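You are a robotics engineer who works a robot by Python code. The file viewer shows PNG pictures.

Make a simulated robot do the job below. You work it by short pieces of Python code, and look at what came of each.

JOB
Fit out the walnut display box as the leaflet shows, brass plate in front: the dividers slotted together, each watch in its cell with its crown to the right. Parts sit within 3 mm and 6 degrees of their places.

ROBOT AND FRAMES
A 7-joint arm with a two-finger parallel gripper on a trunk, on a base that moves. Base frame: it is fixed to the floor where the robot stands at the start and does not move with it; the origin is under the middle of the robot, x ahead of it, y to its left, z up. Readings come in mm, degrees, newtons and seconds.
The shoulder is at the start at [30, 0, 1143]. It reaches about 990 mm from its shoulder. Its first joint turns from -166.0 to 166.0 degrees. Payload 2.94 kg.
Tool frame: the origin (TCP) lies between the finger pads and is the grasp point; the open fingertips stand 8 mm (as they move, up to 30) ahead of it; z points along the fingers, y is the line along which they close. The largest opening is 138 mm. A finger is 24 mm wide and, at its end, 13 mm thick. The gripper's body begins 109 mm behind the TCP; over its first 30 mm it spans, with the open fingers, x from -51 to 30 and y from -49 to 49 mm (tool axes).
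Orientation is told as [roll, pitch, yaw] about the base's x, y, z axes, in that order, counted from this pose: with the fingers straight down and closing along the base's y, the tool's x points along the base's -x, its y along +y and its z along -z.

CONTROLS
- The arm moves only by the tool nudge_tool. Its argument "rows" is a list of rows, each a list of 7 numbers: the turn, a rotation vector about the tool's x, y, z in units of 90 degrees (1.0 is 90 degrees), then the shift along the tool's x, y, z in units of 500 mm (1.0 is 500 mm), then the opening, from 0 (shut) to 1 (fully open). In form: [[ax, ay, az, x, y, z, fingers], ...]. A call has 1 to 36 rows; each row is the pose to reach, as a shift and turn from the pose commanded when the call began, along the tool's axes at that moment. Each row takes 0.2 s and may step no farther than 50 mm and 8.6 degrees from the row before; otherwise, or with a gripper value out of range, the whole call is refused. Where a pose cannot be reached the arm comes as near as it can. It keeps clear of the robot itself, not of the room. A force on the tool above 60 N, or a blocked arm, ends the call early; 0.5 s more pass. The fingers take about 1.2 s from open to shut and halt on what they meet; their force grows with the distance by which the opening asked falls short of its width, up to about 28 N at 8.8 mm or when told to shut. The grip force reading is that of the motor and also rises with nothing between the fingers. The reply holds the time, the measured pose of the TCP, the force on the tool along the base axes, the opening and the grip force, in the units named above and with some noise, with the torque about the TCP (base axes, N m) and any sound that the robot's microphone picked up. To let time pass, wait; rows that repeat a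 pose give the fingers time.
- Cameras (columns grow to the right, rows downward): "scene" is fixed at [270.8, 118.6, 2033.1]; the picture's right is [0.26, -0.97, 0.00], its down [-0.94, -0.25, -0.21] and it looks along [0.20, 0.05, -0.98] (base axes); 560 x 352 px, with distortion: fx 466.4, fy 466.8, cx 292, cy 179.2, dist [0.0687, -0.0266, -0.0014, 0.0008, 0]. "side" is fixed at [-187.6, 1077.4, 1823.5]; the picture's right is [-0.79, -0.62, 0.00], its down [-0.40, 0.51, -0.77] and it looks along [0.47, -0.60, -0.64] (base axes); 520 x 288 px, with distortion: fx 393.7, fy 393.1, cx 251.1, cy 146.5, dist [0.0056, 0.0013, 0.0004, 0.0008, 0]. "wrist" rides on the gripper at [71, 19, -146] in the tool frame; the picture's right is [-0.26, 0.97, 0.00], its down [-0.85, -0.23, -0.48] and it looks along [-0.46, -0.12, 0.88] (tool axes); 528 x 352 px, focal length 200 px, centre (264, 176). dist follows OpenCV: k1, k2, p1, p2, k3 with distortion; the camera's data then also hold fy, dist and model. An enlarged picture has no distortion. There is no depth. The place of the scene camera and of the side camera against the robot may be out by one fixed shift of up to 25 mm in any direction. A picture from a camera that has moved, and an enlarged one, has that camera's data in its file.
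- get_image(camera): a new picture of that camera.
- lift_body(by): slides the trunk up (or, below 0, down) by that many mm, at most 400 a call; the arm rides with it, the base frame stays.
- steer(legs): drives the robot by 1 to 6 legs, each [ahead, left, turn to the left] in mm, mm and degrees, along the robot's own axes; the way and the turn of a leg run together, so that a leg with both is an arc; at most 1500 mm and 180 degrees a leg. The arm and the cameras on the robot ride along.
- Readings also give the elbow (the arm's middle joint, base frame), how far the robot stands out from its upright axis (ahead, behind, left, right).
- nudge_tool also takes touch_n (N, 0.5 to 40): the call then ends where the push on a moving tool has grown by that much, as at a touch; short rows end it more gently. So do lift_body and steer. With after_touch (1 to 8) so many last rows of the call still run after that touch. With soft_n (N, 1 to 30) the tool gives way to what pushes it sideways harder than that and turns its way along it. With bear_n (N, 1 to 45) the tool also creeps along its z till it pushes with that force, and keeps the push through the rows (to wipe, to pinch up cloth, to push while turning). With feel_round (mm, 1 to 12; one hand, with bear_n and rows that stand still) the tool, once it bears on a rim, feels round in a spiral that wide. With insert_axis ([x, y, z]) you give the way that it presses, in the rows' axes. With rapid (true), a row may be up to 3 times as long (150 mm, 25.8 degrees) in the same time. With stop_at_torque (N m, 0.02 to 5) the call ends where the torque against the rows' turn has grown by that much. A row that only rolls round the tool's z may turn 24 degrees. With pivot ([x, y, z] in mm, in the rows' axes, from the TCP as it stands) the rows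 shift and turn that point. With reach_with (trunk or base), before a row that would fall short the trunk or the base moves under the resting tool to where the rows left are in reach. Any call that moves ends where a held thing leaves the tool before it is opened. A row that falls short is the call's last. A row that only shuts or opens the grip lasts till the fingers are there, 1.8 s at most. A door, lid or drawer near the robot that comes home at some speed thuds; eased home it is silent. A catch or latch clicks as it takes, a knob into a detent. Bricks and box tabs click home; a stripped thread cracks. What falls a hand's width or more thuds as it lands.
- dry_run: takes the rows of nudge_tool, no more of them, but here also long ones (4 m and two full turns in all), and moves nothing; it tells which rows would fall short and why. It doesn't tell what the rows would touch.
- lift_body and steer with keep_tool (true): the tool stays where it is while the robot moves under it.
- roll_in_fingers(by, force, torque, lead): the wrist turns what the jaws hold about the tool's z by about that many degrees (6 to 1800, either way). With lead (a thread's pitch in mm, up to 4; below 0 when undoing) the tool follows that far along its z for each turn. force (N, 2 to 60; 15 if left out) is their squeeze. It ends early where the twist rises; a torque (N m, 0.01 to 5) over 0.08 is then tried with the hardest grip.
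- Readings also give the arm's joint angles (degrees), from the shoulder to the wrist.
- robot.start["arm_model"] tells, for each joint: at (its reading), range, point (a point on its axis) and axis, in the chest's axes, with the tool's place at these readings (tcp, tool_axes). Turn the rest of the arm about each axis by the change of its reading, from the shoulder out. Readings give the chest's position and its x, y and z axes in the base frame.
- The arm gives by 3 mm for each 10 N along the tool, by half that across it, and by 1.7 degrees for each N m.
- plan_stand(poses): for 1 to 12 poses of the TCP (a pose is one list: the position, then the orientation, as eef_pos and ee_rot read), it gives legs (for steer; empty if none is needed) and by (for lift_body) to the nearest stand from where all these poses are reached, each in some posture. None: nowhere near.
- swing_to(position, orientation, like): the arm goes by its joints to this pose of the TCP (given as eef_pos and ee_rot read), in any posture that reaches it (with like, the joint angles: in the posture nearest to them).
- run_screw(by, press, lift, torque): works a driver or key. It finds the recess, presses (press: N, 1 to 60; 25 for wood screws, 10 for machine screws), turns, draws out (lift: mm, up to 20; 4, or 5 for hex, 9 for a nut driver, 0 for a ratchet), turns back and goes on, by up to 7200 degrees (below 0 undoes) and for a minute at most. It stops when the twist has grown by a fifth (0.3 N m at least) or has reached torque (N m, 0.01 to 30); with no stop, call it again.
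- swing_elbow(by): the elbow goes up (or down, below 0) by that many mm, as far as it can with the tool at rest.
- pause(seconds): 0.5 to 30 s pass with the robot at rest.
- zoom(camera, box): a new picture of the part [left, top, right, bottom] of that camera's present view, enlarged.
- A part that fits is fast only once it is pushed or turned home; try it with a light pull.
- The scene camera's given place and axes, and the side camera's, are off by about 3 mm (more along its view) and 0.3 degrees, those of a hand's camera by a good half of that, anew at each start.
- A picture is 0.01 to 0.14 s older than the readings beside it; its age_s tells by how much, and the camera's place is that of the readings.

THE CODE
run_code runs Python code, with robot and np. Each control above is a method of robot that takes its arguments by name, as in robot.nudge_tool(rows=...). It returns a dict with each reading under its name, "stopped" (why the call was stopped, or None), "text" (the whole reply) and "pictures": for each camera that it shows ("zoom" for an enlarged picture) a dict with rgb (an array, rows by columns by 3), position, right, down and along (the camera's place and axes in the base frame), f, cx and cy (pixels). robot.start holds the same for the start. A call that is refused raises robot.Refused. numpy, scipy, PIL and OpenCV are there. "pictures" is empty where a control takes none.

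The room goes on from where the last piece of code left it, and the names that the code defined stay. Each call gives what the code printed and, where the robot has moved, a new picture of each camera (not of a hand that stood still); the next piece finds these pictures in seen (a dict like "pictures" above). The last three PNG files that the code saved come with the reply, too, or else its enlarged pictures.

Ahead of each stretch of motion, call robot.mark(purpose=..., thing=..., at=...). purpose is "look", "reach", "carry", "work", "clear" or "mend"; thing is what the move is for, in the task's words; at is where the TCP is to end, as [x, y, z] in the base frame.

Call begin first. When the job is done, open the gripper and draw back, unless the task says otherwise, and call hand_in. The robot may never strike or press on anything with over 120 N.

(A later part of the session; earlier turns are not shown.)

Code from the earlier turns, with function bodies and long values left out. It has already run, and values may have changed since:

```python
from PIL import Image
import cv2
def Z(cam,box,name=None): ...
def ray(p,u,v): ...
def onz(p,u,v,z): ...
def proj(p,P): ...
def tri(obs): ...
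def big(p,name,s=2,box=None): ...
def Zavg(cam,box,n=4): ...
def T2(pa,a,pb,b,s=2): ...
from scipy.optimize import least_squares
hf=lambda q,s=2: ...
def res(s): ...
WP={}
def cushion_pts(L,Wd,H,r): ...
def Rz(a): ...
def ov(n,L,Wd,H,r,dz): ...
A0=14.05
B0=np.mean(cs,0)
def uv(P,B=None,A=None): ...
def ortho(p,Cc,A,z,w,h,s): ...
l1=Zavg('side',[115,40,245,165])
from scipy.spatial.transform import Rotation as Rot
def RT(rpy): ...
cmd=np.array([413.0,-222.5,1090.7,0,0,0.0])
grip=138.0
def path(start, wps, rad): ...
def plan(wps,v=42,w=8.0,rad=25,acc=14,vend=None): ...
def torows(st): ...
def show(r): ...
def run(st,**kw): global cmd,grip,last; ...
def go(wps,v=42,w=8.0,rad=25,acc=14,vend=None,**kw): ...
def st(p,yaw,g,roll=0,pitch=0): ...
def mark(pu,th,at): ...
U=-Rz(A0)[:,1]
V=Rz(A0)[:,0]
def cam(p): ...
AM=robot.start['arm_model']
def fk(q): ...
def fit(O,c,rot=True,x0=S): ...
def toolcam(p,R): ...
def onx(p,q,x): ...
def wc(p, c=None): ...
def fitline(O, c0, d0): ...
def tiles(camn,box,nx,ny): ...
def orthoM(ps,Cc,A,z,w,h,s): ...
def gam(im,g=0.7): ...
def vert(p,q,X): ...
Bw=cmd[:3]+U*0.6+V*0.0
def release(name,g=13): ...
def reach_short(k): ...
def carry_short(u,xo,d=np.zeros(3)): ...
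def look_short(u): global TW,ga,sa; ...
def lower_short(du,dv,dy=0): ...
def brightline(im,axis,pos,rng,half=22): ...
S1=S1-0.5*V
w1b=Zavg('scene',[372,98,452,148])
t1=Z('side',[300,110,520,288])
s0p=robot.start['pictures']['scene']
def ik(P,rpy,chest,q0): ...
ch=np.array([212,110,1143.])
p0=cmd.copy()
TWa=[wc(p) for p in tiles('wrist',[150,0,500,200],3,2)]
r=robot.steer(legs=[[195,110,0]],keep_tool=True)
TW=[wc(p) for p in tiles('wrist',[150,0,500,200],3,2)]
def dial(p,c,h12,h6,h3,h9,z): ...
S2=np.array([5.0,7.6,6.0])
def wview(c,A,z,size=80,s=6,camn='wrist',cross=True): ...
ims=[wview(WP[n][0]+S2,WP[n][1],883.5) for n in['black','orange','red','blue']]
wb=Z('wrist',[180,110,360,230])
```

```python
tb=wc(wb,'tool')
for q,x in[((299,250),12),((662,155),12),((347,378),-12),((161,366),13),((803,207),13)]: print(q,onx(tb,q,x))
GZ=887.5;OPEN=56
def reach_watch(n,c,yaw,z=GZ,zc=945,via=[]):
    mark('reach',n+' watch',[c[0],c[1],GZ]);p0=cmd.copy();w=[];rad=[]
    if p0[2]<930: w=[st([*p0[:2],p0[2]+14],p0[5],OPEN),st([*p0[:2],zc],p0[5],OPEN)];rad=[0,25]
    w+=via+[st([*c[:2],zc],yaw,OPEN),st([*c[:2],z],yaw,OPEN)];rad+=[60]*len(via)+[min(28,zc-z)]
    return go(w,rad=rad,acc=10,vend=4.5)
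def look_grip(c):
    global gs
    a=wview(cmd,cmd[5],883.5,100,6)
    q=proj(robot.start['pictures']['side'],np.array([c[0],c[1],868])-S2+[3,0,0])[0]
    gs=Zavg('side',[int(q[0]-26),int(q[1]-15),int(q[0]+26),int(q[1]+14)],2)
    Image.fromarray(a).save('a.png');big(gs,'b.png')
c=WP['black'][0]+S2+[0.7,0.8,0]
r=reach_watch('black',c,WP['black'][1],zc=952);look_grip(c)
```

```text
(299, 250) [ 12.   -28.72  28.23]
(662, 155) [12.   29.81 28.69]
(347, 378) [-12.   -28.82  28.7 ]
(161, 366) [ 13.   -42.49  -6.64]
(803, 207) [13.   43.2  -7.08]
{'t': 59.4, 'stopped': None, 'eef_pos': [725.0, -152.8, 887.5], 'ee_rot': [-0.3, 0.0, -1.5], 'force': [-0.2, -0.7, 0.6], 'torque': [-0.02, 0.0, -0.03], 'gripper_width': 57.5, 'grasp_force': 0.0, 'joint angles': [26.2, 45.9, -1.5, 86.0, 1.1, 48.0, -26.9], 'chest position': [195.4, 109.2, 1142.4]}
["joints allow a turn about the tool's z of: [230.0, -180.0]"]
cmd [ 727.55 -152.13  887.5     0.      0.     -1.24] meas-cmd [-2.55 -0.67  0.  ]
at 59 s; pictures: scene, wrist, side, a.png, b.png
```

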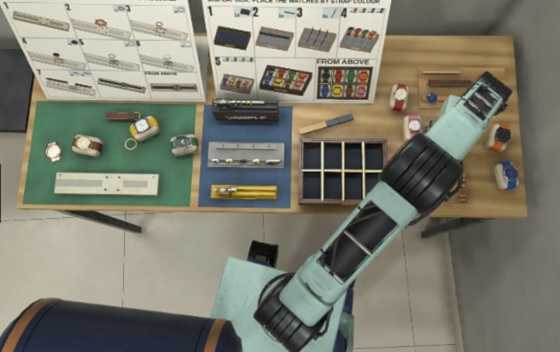

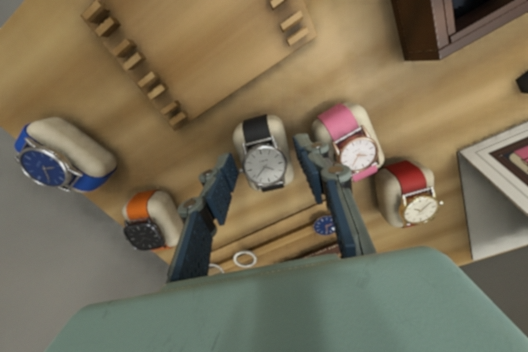

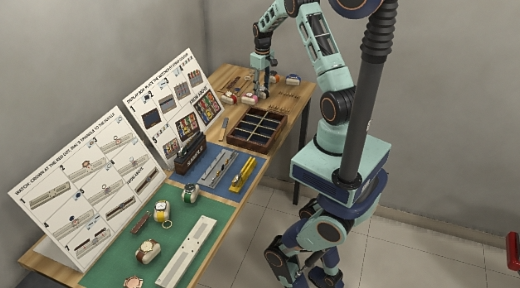

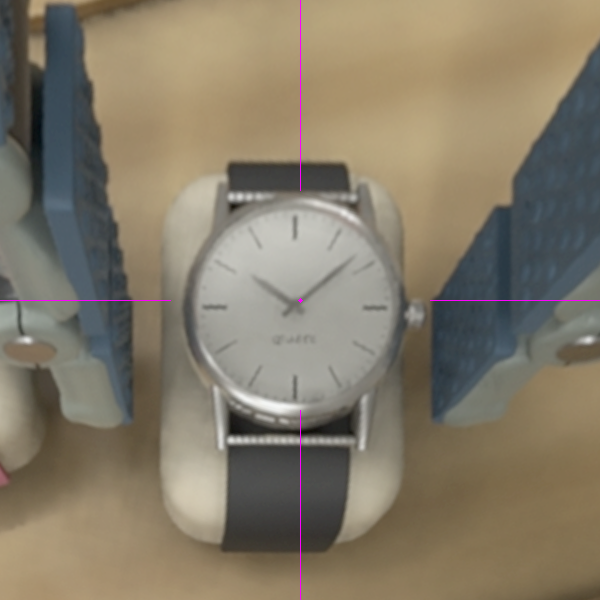

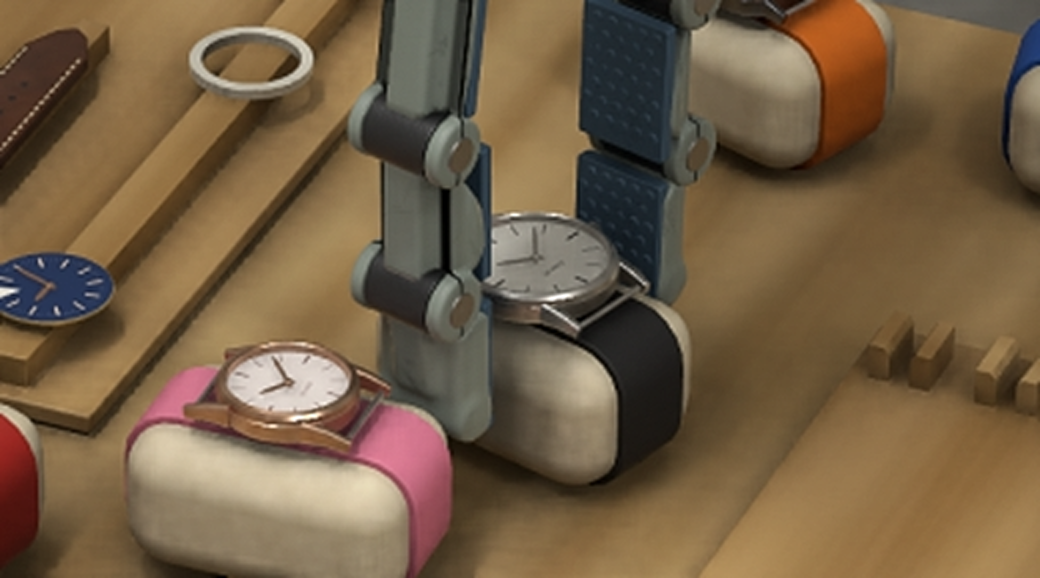

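```python
CELL={'black':(-78.6,38.2),'red':(-26.25,38.2),'green':(26.25,38.2),'orange':(78.6,38.2),'blue':(-78.6,-38.2),'yellow':(-26.25,-38.2),'brown':(26.25,-38.2),'pink':(78.6,-38.2)}
HOLD=37
def cell(n): return Bw+CELL[n][0]*U+CELL[n][1]*V
def grab():
    r=run([np.r_[cmd,HOLD]]);assert 40<r['gripper_width']<49 and r['grasp_force']>8;return r
def carry_watch(n,d=np.zeros(3),yaw=A0+0.2,zc=962,via=[]):
    t=cell(n)+d;p0=cmd.copy();mark('carry',n+' watch',[t[0],t[1],906])
    return go([st([*p0[:2],p0[2]+25],p0[5],HOLD),st([*p0[:2],zc],p0[5],HOLD)]+via+[st([*t[:2],zc],yaw,HOLD),st([*t[:2],933],yaw,HOLD)],rad=[0,24]+[60]*len(via)+[22],acc=8,vend=6)
def look_cell(n):
    global gs
    c=cell(n);a=wview(c,A0,876,110,5.5,cross=False);b=wview(c,A0,cmd[2]-5,110,5.5)
    for s in(-1,1):
        x=int(302.5+s*24.25*5.5);y=int(302.5+s*36.2*5.5)
        for k in range(0,605,14): cv2.line(a,(x,k),(x,k+4),(255,0,255),1);cv2.line(a,(k,y),(k+4,y),(255,0,255),1)
    Image.fromarray(np.hstack([a,b])).save('a.png')
    gs=Zavg('side',[215,98,305,152],2);big(gs,'b.png')
grab()
r=carry_watch('black',0.6*U+0.3*V);look_cell('black')
```

```text
{'t': 60.2, 'stopped': None, 'eef_pos': [724.9, -152.8, 887.8], 'ee_rot': [-0.3, -0.1, -1.5], 'force': [-0.6, 0.3, -0.7], 'torque': [0.0, -0.05, 0.0], 'gripper_width': 45.9, 'grasp_force': 23.0, 'joint angles': [26.2, 45.9, -1.5, 86.0, 1.1, 47.9, -26.9], 'chest position': [195.3, 109.3, 1142.4]}
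['mean force: [-0.02, -0.15, 0.0]', "joints allow a turn about the tool's z of: [230.0, -180.0]"]
cmd [ 727.55 -152.13  887.5     0.      0.     -1.24] meas-cmd [-2.65 -0.67  0.3 ]
{'t': 63.9, 'stopped': None, 'eef_pos': [594.4, 156.9, 932.9], 'ee_rot': [-0.1, -0.1, 14.1], 'force': [-0.9, 0.1, -0.9], 'torque': [-0.02, -0.02, -0.01], 'gripper_width': 45.9, 'grasp_force': 23.6, 'joint angles': [-1.4, 18.5, 7.0, 127.0, -4.1, 34.6, -3.0], 'chest position': [195.3, 109.3, 1142.4]}
["joints allow a turn about the tool's z of: [240.0, -220.0]"]
cmd [595.29 156.57 933.     0.     0.    14.25] meas-cmd [-0.89  0.33 -0.1 ]
at 64 s; pictures: scene, wrist, side, a.png, b.png
```

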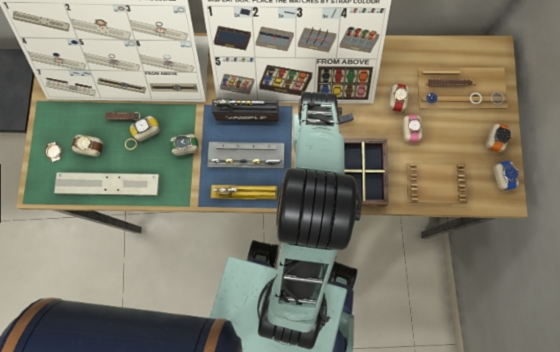

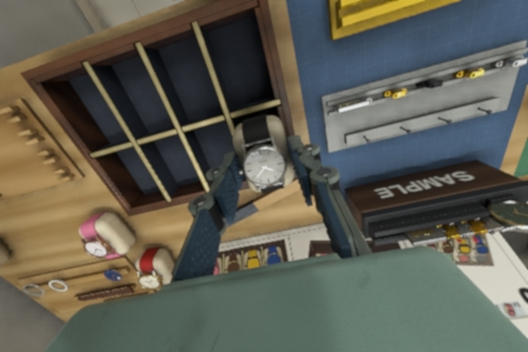

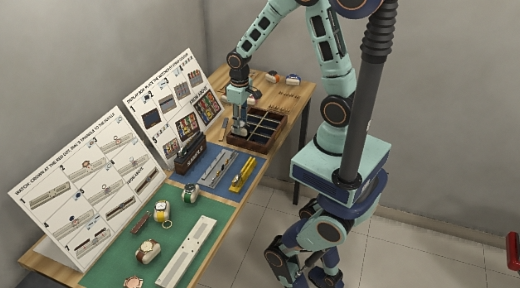

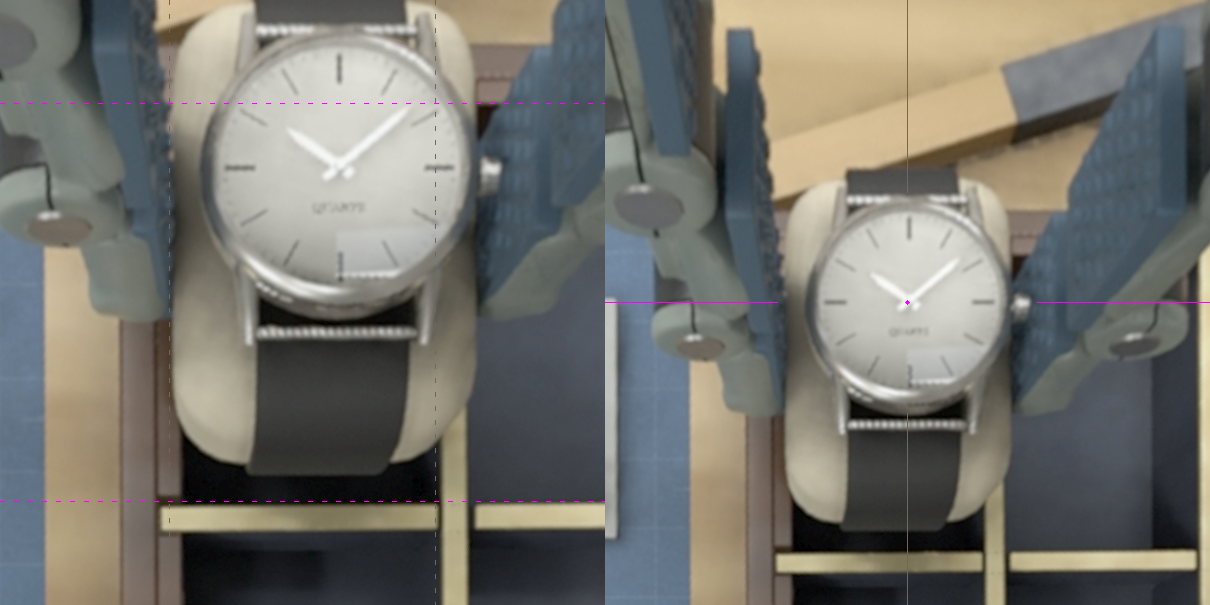

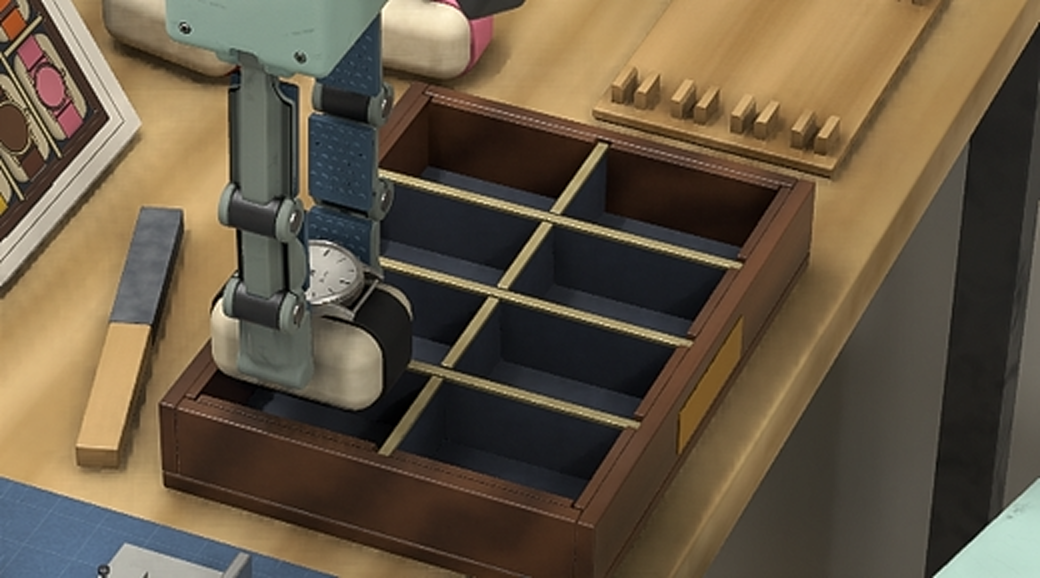

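```python
def lower_watch(n,du,dv,dy=0,z=906):
    t=cmd[:3]+U*du+V*dv;y=cmd[5]+dy
    mark('carry',n+' watch',[t[0],t[1],z])
    return go([st([*t[:2],cmd[2]-4],y,grip),st([*t[:2],z],y,grip)],v=4.8,acc=2.5,vend=1.2,rad=2,touch_n=4)
r=lower_watch('black',1.4,-0.45);look_cell('black')
```

```text
{'t': 65.9, 'stopped': "stopped in row 7: the force on the tool changed by as much as was asked; the commanded pose now lies on the row's line, as far along as the tool got", 'eef_pos': [595.1, 155.9, 909.7], 'ee_rot': [-0.1, -0.1, 14.1], 'force': [0.7, 0.4, 0.0], 'torque': [0.04, 0.05, -0.01], 'gripper_width': 45.9, 'grasp_force': 23.2, 'joint angles': [-1.7, 21.8, 6.5, 127.5, -4.8, 30.8, -2.6], 'chest position': [195.3, 109.2, 1142.3]}
["joints allow a turn about the tool's z of: [240.0, -220.0]", "stopped in row 7: the force on the tool changed by as much as was asked; the commanded pose now lies on the row's line, as far along as the tool got"]
cmd [595.2  155.1  909.94   0.     0.    14.25] meas-cmd [-0.1   0.8  -0.24]
at 66 s; pictures: scene, wrist, side, a.png, b.png
```

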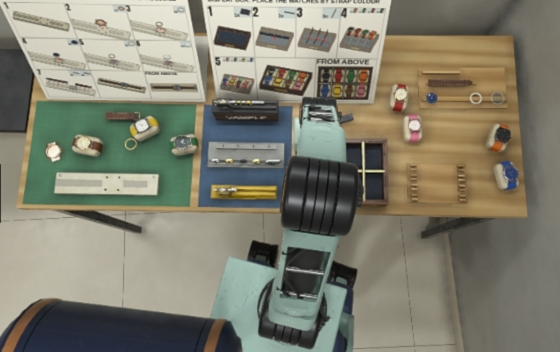

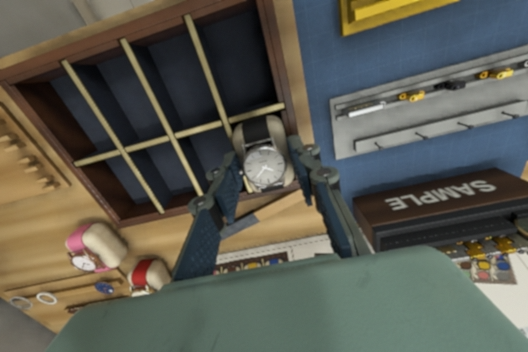

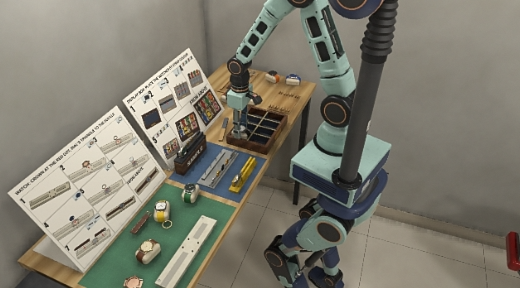

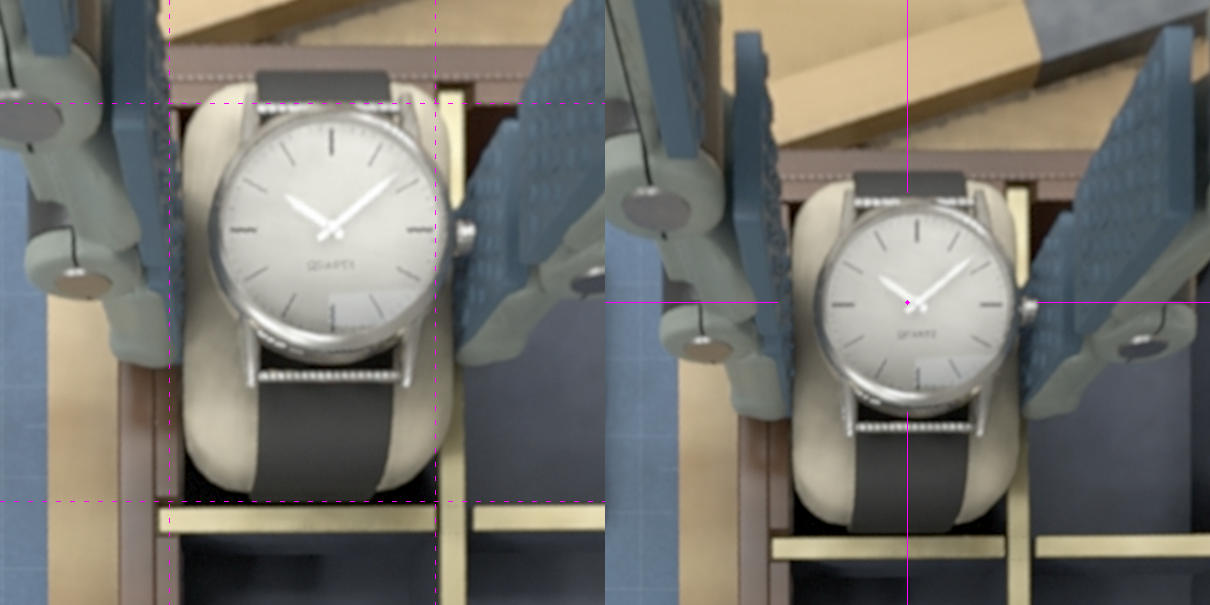

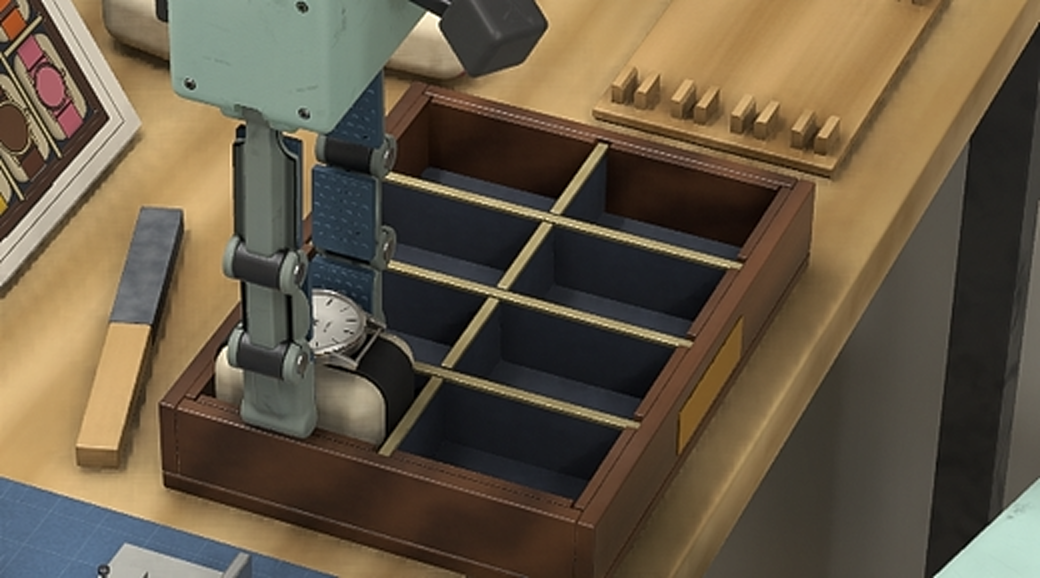

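```python
r=go([st([*cmd[:2],906],cmd[5],grip)],v=2,acc=2,touch_n=7);look_cell('black')
gs=Zavg('side',[222,118,267,143],2);big(gs,'c.png')
```

```text
{'t': 67.0, 'stopped': "stopped in row 2: the force on the tool changed by as much as was asked; the commanded pose now lies on the row's line, as far along as the tool got", 'eef_pos': [594.9, 155.9, 909.6], 'ee_rot': [0.2, -0.3, 14.1], 'force': [0.7, -0.8, 1.1], 'torque': [0.0, -0.01, 0.01], 'gripper_width': 45.9, 'grasp_force': 23.7, 'joint angles': [-1.2, 21.7, 6.7, 127.7, -4.4, 30.6, -3.1], 'chest position': [195.3, 109.3, 1142.3]}
["joints allow a turn about the tool's z of: [240.0, -220.0]", "stopped in row 2: the force on the tool changed by as much as was asked; the commanded pose now lies on the row's line, as far along as the tool got"]
cmd [595.2  155.1  909.28   0.     0.    14.25] meas-cmd [-0.3   0.8   0.32]
at 67 s; pictures: scene, wrist, side, a.png, b.png, c.png
```

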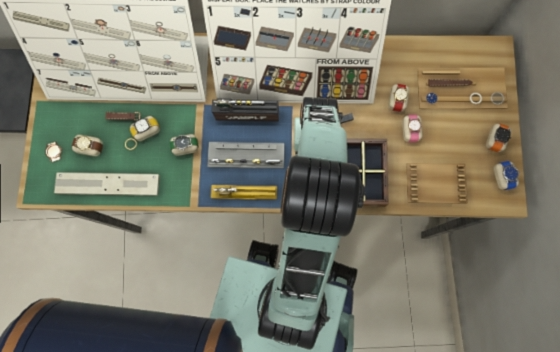

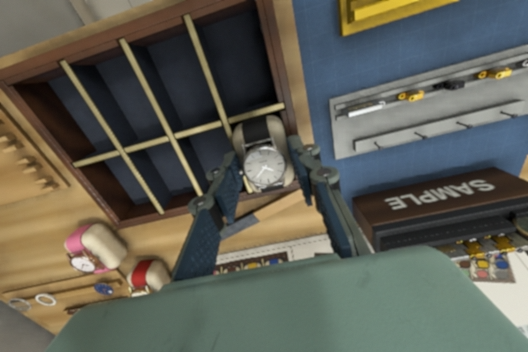

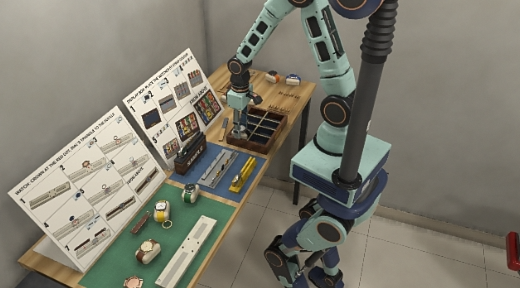

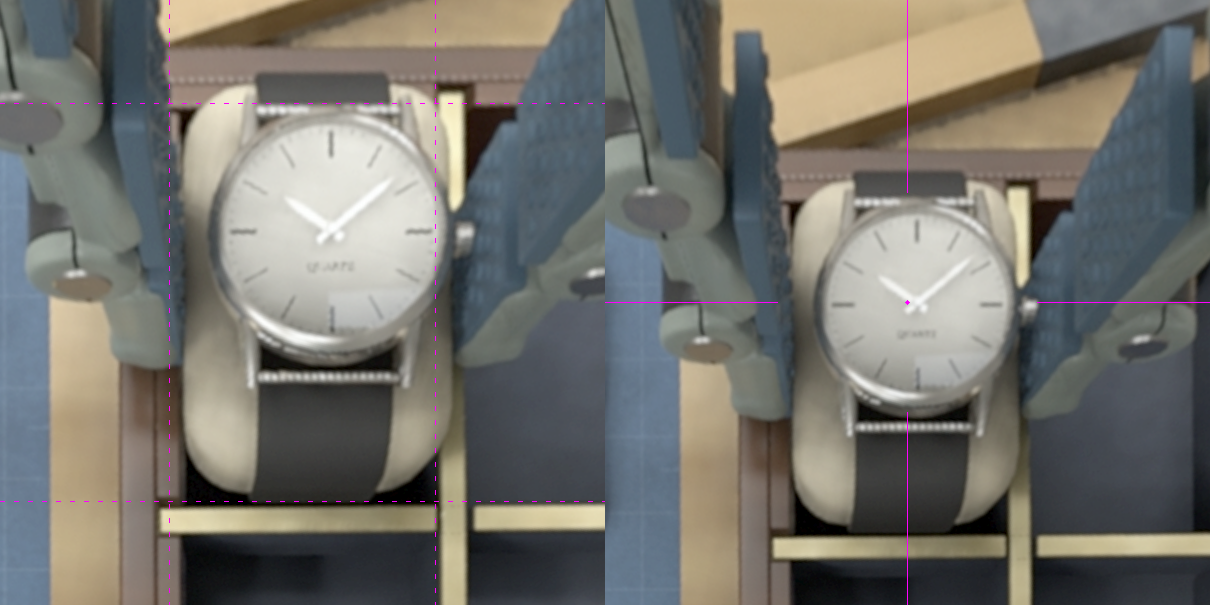

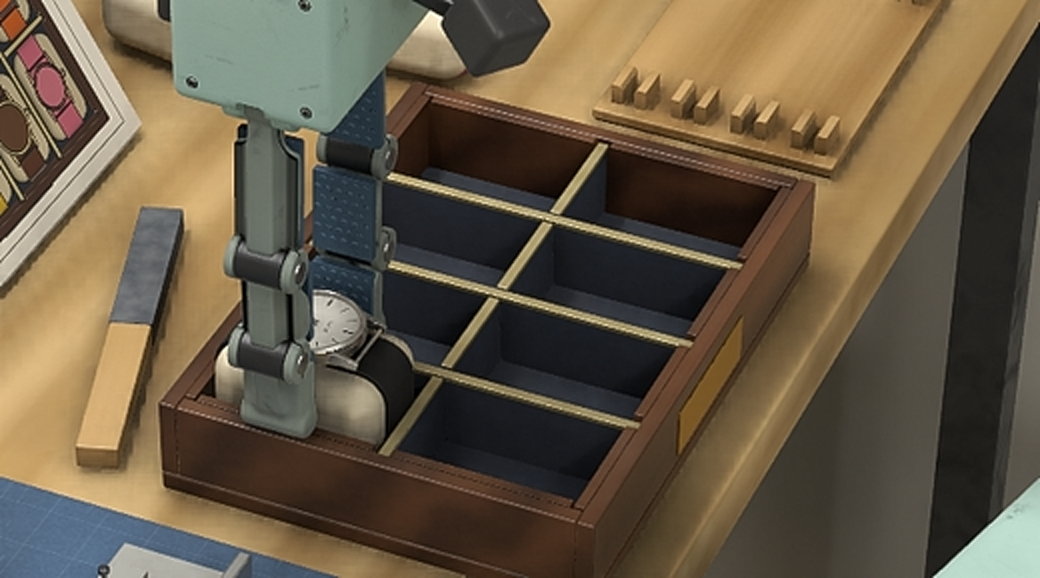

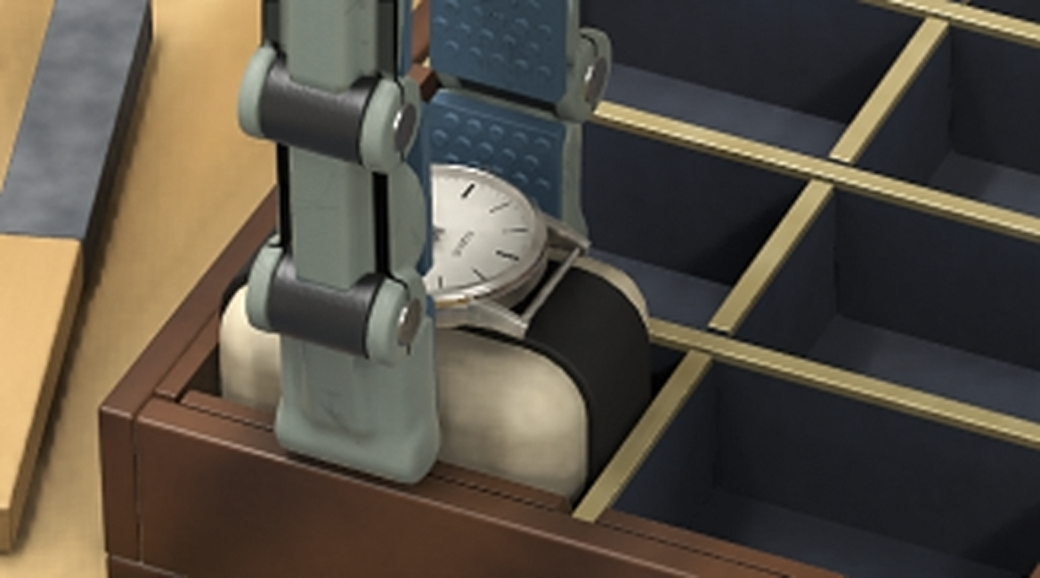

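```python
TW=[wc(p) for p in tiles('wrist',[0,0,330,230],3,3)]
Image.fromarray(gam(orthoM(TW,Bw,A0,876.5,240,180,5),.6)).save('a.png')
wq=Zavg('wrist',[215,100,320,170],3);Image.fromarray(cv2.resize(gam(wq['rgb'],.55),None,fx=2,fy=2,interpolation=cv2.INTER_CUBIC)).save('b.png')
# side camera: height of the left knuckle over the rim
pa=onz(gs,*hf((101,411)),871);pb=onz(gs,*hf((660,570)),871);print(uv(pa),uv(pb))
def onv(p,q,v):
    o,d=ray(p,*hf(q));return o+d*(v-(o-B0)@V)/(d@V)
v0=uv(pa)[1]-85.1
print('knuckle',uv(onv(gs,(408,326),v0+38.2-13)),'dial',uv(onv(gs,(437,233),v0+38.2)))
```

```text
[-115.07   89.6   871.  ] [-114.91  -13.65  871.  ]
knuckle [-118.81   29.7   910.98] dial [-80.67  42.7  899.4 ]
at 67 s; pictures: a.png, b.png
```

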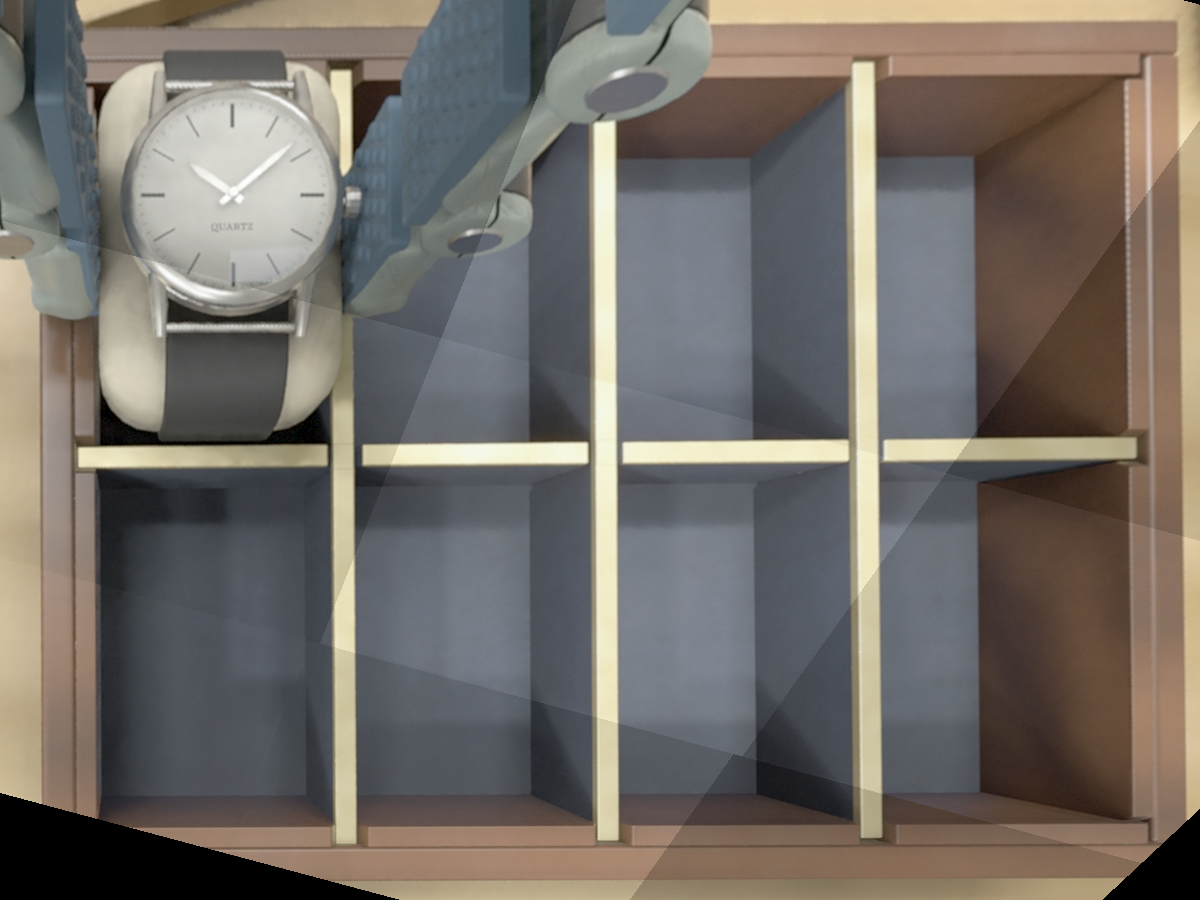

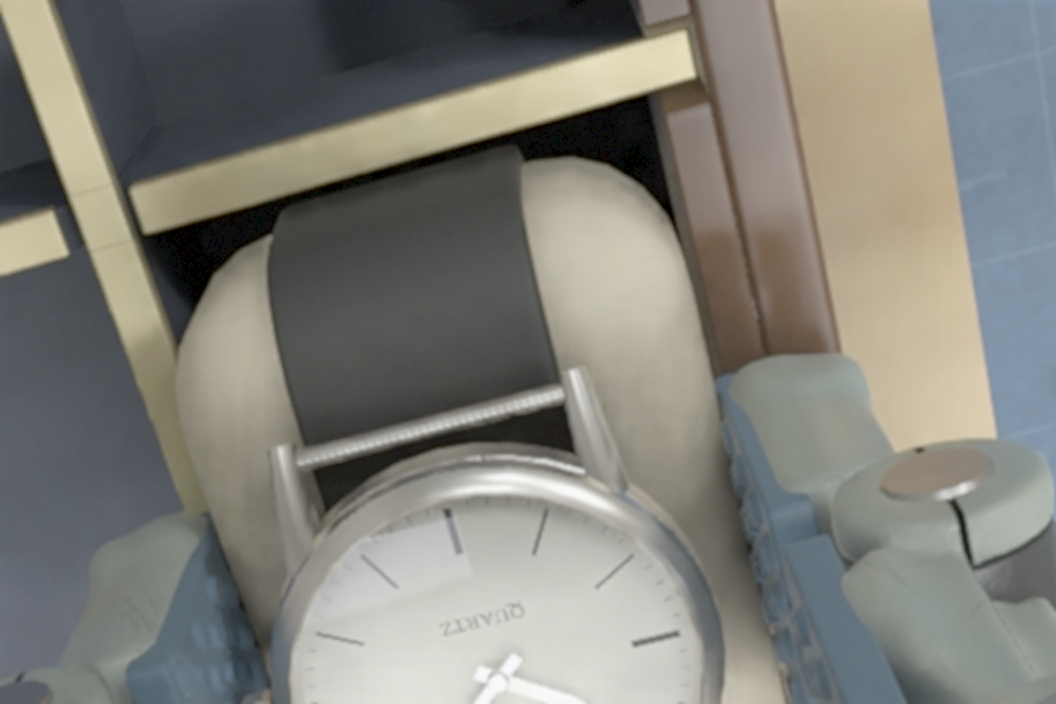

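```python
def let_go(n,g):
    mark('clear',n+' watch',cmd[:3]+[0,0,40]);return run([np.r_[cmd,g]])
r=let_go('black',56)
gs=Zavg('side',[222,118,267,143],2);big(gs,'b.png')
Image.fromarray(wview(cell('black')+1.5*U-0.5*V,A0,890.5,110,6)).save('a.png')
```

```text
{'t': 67.5, 'stopped': None, 'eef_pos': [593.5, 153.8, 909.2], 'ee_rot': [-0.2, -0.4, 14.1], 'force': [-0.1, -0.4, 0.3], 'torque': [0.03, -0.03, -0.01], 'gripper_width': 56.2, 'grasp_force': 0.0, 'joint angles': [-1.9, 21.6, 6.3, 127.9, -5.0, 30.5, -2.3], 'chest position': [195.3, 109.2, 1142.4]}
['mean force: [0.28, -0.2, 0.33]', "joints allow a turn about the tool's z of: [240.0, -220.0]"]
cmd [595.2  155.1  909.28   0.     0.    14.25] meas-cmd [-1.7  -1.3  -0.08]
at 68 s; pictures: scene, wrist, side, b.png, a.png
```

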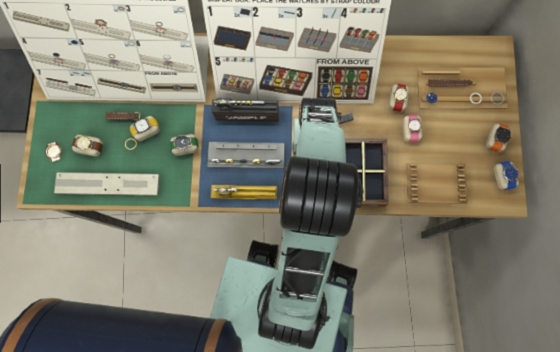

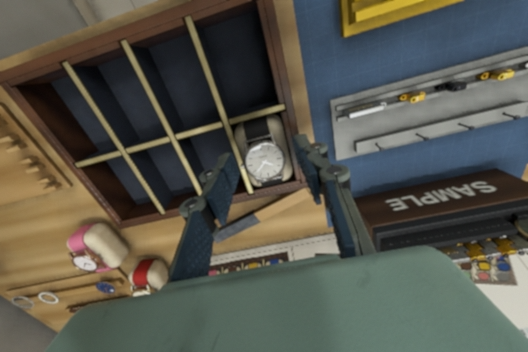

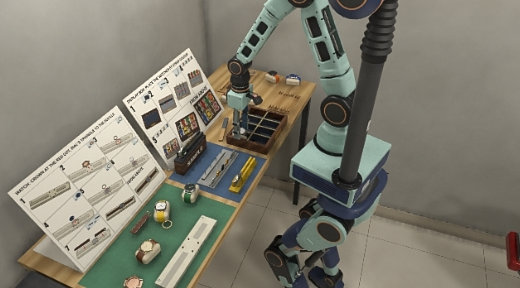

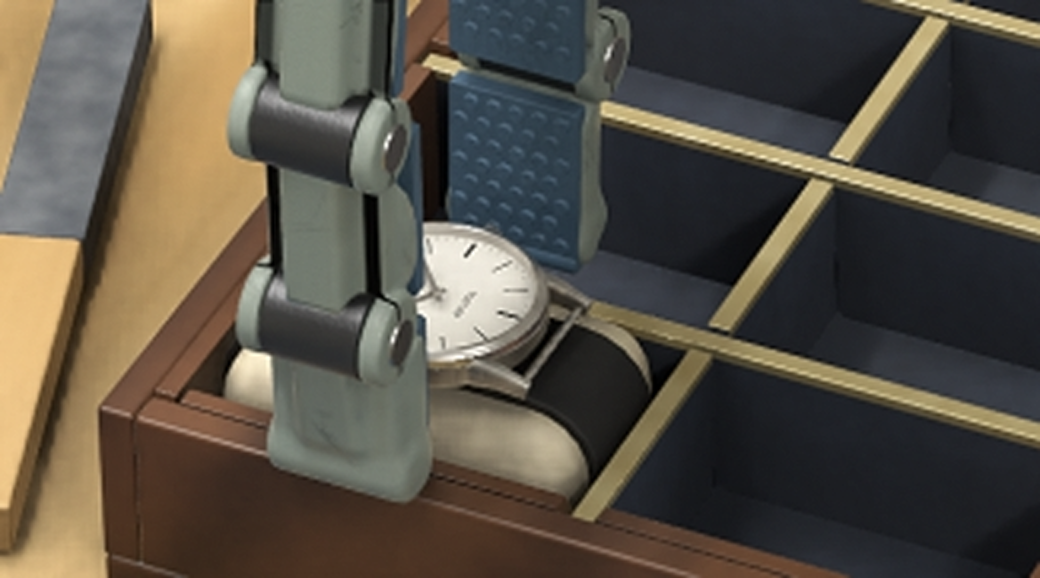

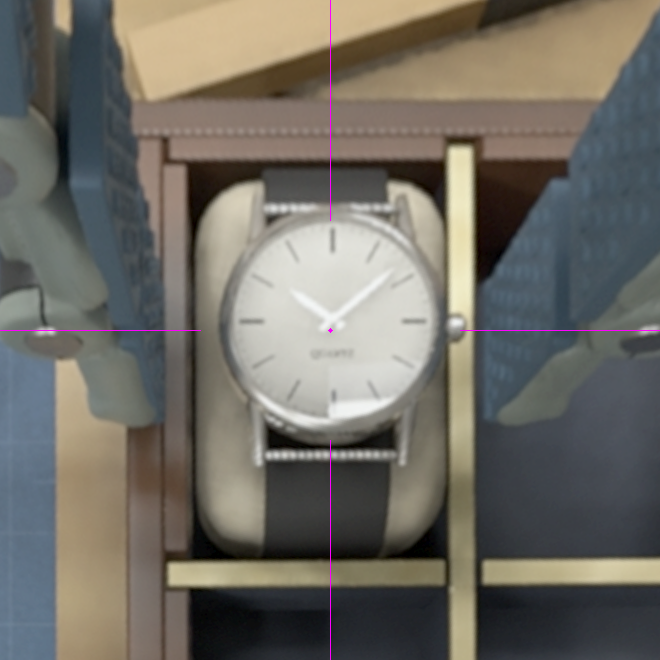

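```python
GZ=890.5
ims=[wview(WP[n][0]-[3,1,0],WP[n][1],WP[n][0][2],camn='scene') for n in['green','yellow']];Image.fromarray(np.hstack(ims)).save('c.png')
c=WP['green'][0]+[4.5,2.5,7]
r=reach_watch('green',c,WP['green'][1],z=925,zc=950);look_grip(c)
```

```text
{'t': 71.2, 'stopped': None, 'eef_pos': [539.8, 487.9, 925.9], 'ee_rot': [-0.2, -0.4, -64.2], 'force': [0.3, 0.1, -0.2], 'torque': [-0.03, -0.03, -0.01], 'gripper_width': 56.2, 'grasp_force': 0.0, 'joint angles': [-52.4, 33.1, -2.4, 102.9, 1.7, 44.3, 113.2], 'chest position': [195.3, 109.2, 1142.4]}
["joints allow a turn about the tool's z of: [100.0, -330.0]"]
cmd [539.   486.64 925.     0.     0.   -64.1 ] meas-cmd [0.8  1.26 0.9 ]
at 71 s; pictures: scene, wrist, side, c.png, a.png, b.png
```

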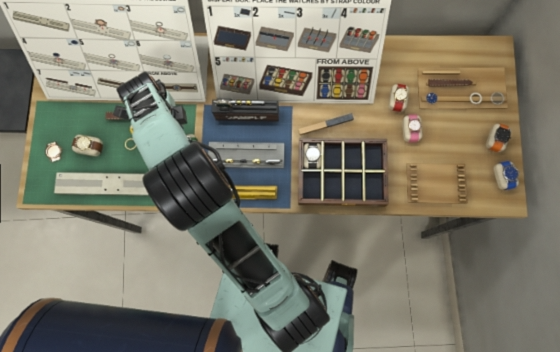

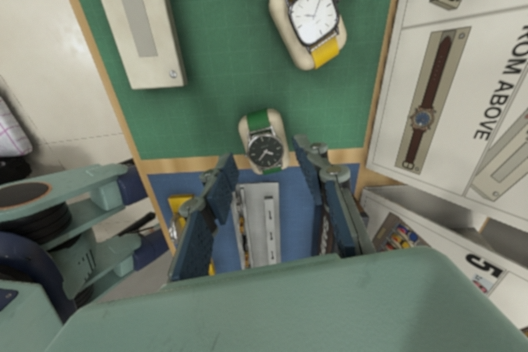

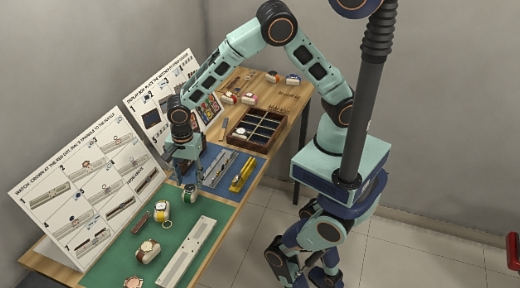

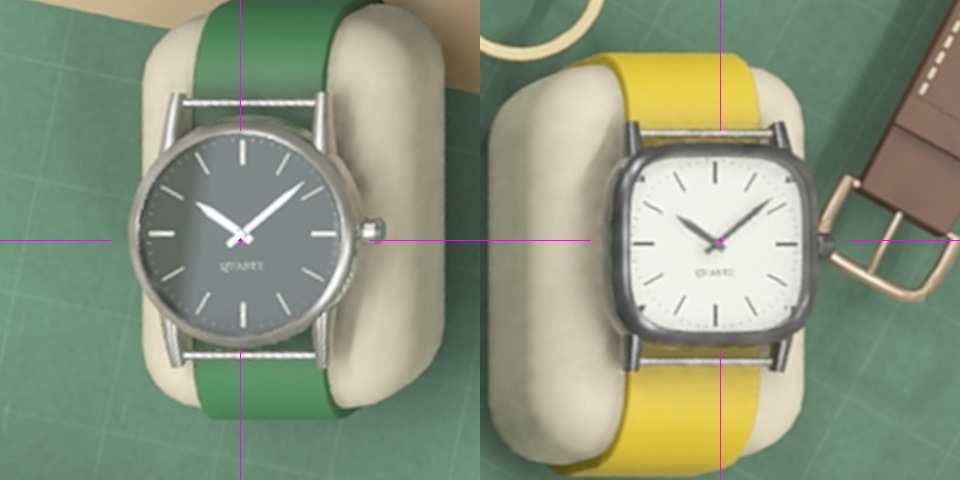

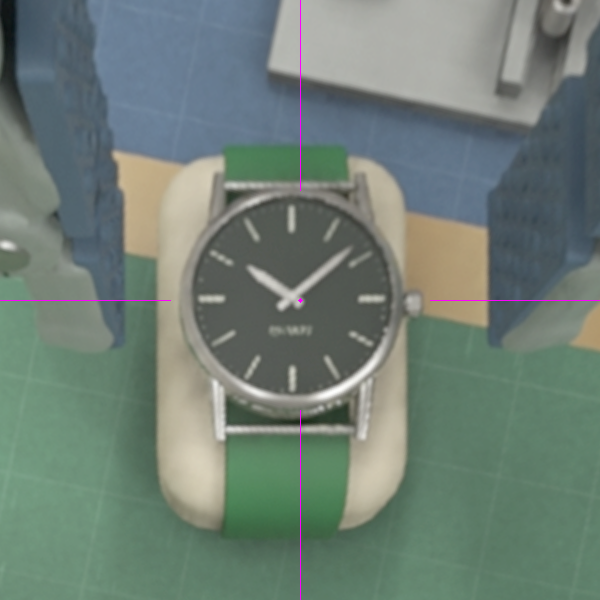

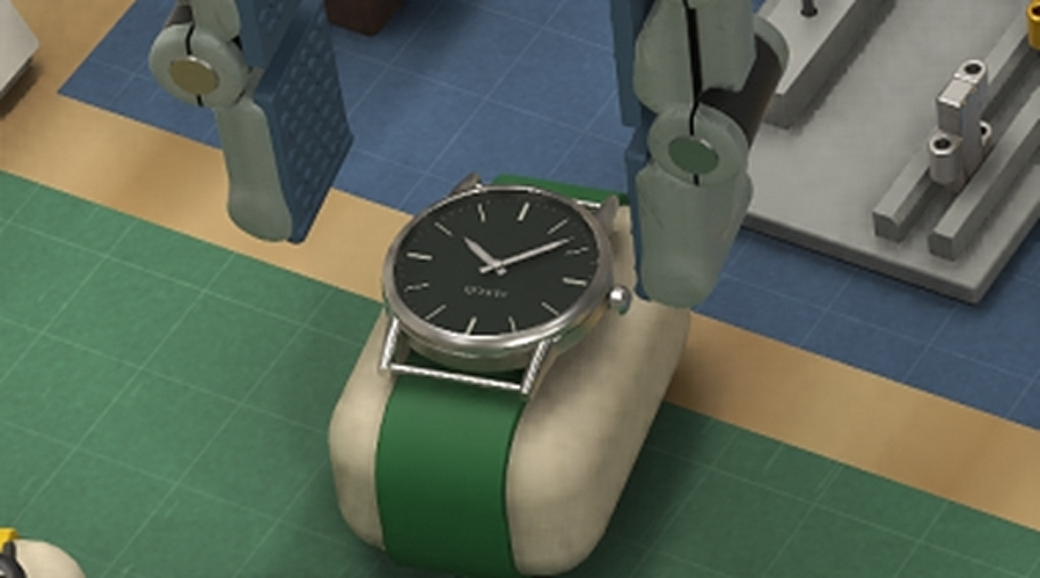

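```python
GZ=890
ay=wview(WP['yellow'][0]+[6,2,6],WP['yellow'][1],881,60);Image.fromarray(ay).save('c.png')
def down_to(n,right,ahead,dy=0):
    t=cmd[:3]+Rz(cmd[5])@[ahead,-right,0];mark('reach',n+' watch',[t[0],t[1],GZ])
    return go([st([*t[:2],cmd[2]-8],cmd[5]+dy,grip),st([*t[:2],GZ],cmd[5]+dy,grip)],v=14,acc=6,vend=4.5,rad=4)
down_to('green',-1.2,1.2);print('shift',cmd[:3]-WP['green'][0])
grab()
r=carry_watch('green',1.4*U+0.3*V,yaw=A0+0.4,zc=965);look_cell('green')
```

```text
{'t': 72.6, 'stopped': None, 'eef_pos': [539.5, 486.4, 888.5], 'ee_rot': [-0.2, -0.3, -64.2], 'force': [-0.1, -0.4, -0.1], 'torque': [0.0, 0.02, 0.02], 'gripper_width': 56.2, 'grasp_force': 0.0, 'joint angles': [-52.2, 37.1, -2.3, 103.5, 2.0, 39.7, 112.7], 'chest position': [195.3, 109.3, 1142.4]}
["joints allow a turn about the tool's z of: [100.0, -330.0]"]
cmd [540.6  486.09 890.     0.     0.   -64.1 ] meas-cmd [-1.1   0.31 -1.5 ]
shift [ 6.1   1.94 13.97]
{'t': 73.4, 'stopped': None, 'eef_pos': [539.4, 486.4, 888.7], 'ee_rot': [-0.2, -0.3, -64.2], 'force': [-0.3, 0.1, 0.1], 'torque': [0.0, -0.03, 0.01], 'gripper_width': 46.0, 'grasp_force': 22.3, 'joint angles': [-52.2, 37.1, -2.3, 103.6, 2.0, 39.6, 112.7], 'chest position': [195.3, 109.3, 1142.4]}
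['mean force: [0.01, 0.07, 0.16]', "joints allow a turn about the tool's z of: [100.0, -330.0]"]
cmd [540.6  486.09 890.     0.     0.   -64.1 ] meas-cmd [-1.2   0.31 -1.3 ]
{'t': 77.5, 'stopped': None, 'eef_pos': [619.5, 55.1, 933.6], 'ee_rot': [0.1, -0.2, 14.3], 'force': [-1.1, -0.5, -1.0], 'torque': [-0.03, 0.0, -0.03], 'gripper_width': 46.0, 'grasp_force': 22.5, 'joint angles': [7.5, 21.2, -0.3, 122.2, 0.3, 36.5, -22.4], 'chest position': [195.3, 109.3, 1142.4]}
["joints allow a turn about the tool's z of: [250.0, -210.0]"]
cmd [620.94  54.08 933.     0.     0.    14.45] meas-cmd [-1.44  1.02  0.6 ]
at 77 s; pictures: scene, wrist, side, c.png, a.png, b.png
```

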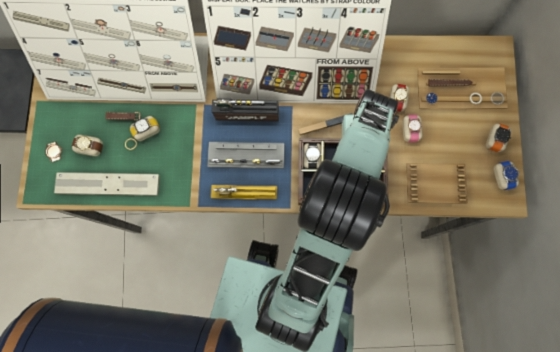

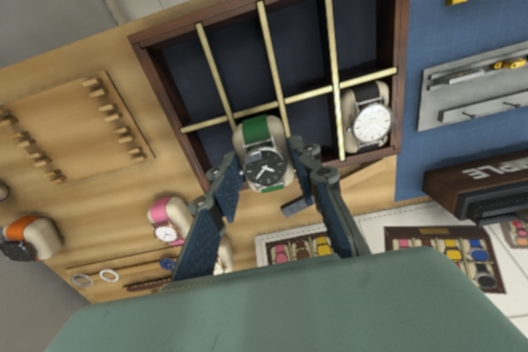

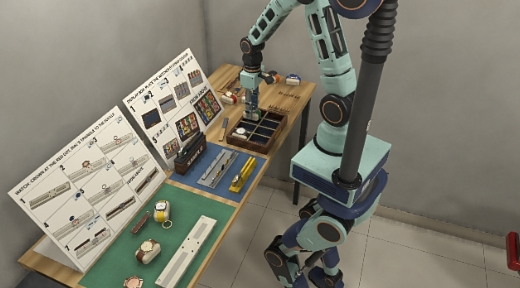

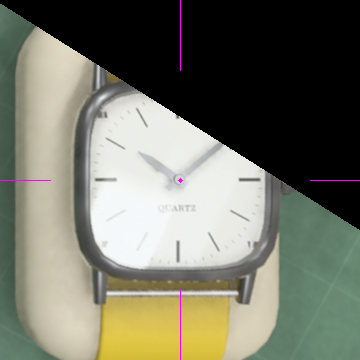

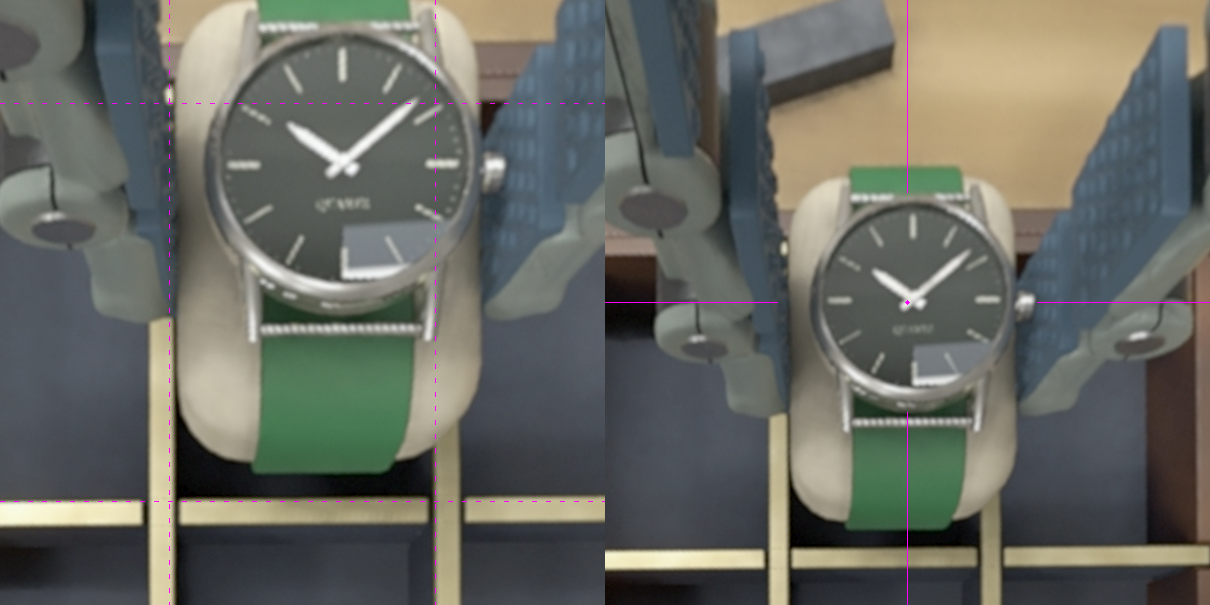

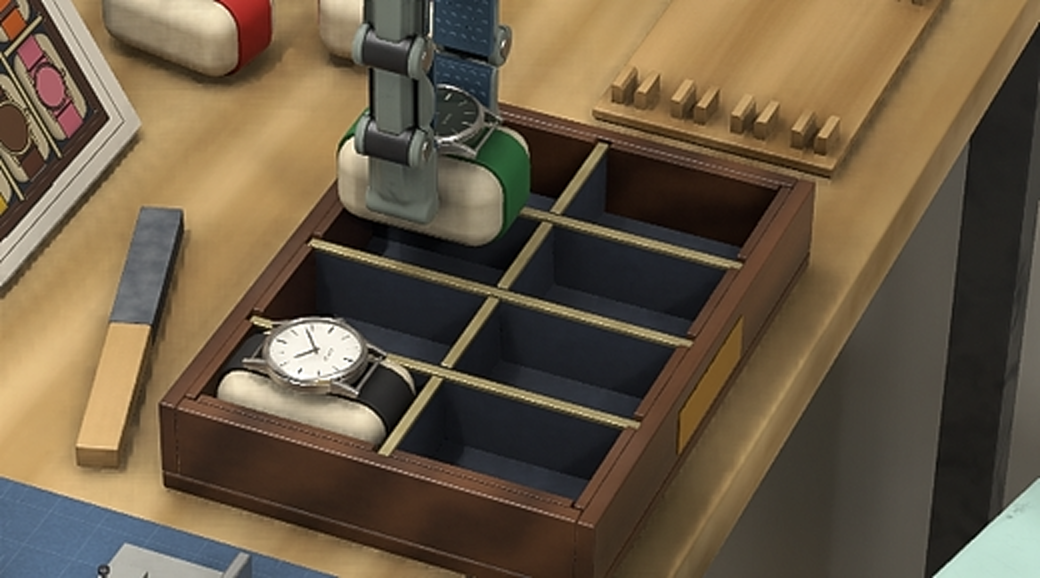

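```python
r=lower_watch('green',-0.6,0,z=909)
if cmd[2]<912:
    r=let_go('green',56)
gs=Zavg('side',[215,98,305,152],2);big(gs,'b.png')
Image.fromarray(wview(cell('green')+0.5*U+0.5*V,A0,889,110,6)).save('a.png')
```

```text
{'t': 79.0, 'stopped': None, 'eef_pos': [619.1, 55.2, 909.7], 'ee_rot': [0.1, -0.2, 14.3], 'force': [-0.1, -0.1, -0.8], 'torque': [0.01, 0.04, 0.02], 'gripper_width': 46.0, 'grasp_force': 22.3, 'joint angles': [7.4, 24.3, -0.2, 122.7, 0.3, 32.8, -22.4], 'chest position': [195.4, 109.3, 1142.4]}
["joints allow a turn about the tool's z of: [250.0, -210.0]"]
cmd [620.8   54.66 909.     0.     0.    14.45] meas-cmd [-1.7   0.54  0.7 ]
{'t': 79.8, 'stopped': None, 'eef_pos': [619.1, 55.2, 909.8], 'ee_rot': [0.1, -0.2, 14.3], 'force': [0.0, 0.8, 0.2], 'torque': [-0.01, 0.0, 0.02], 'gripper_width': 56.1, 'grasp_force': 0.1, 'joint angles': [7.4, 24.3, -0.2, 122.7, 0.3, 32.9, -22.4], 'chest position': [195.3, 109.3, 1142.4]}
['mean force: [0.19, 0.08, -0.5]', "joints allow a turn about the tool's z of: [250.0, -210.0]"]
cmd [620.8   54.66 909.     0.     0.    14.45] meas-cmd [-1.7   0.54  0.8 ]
at 80 s; pictures: scene, wrist, side, b.png, a.png
```

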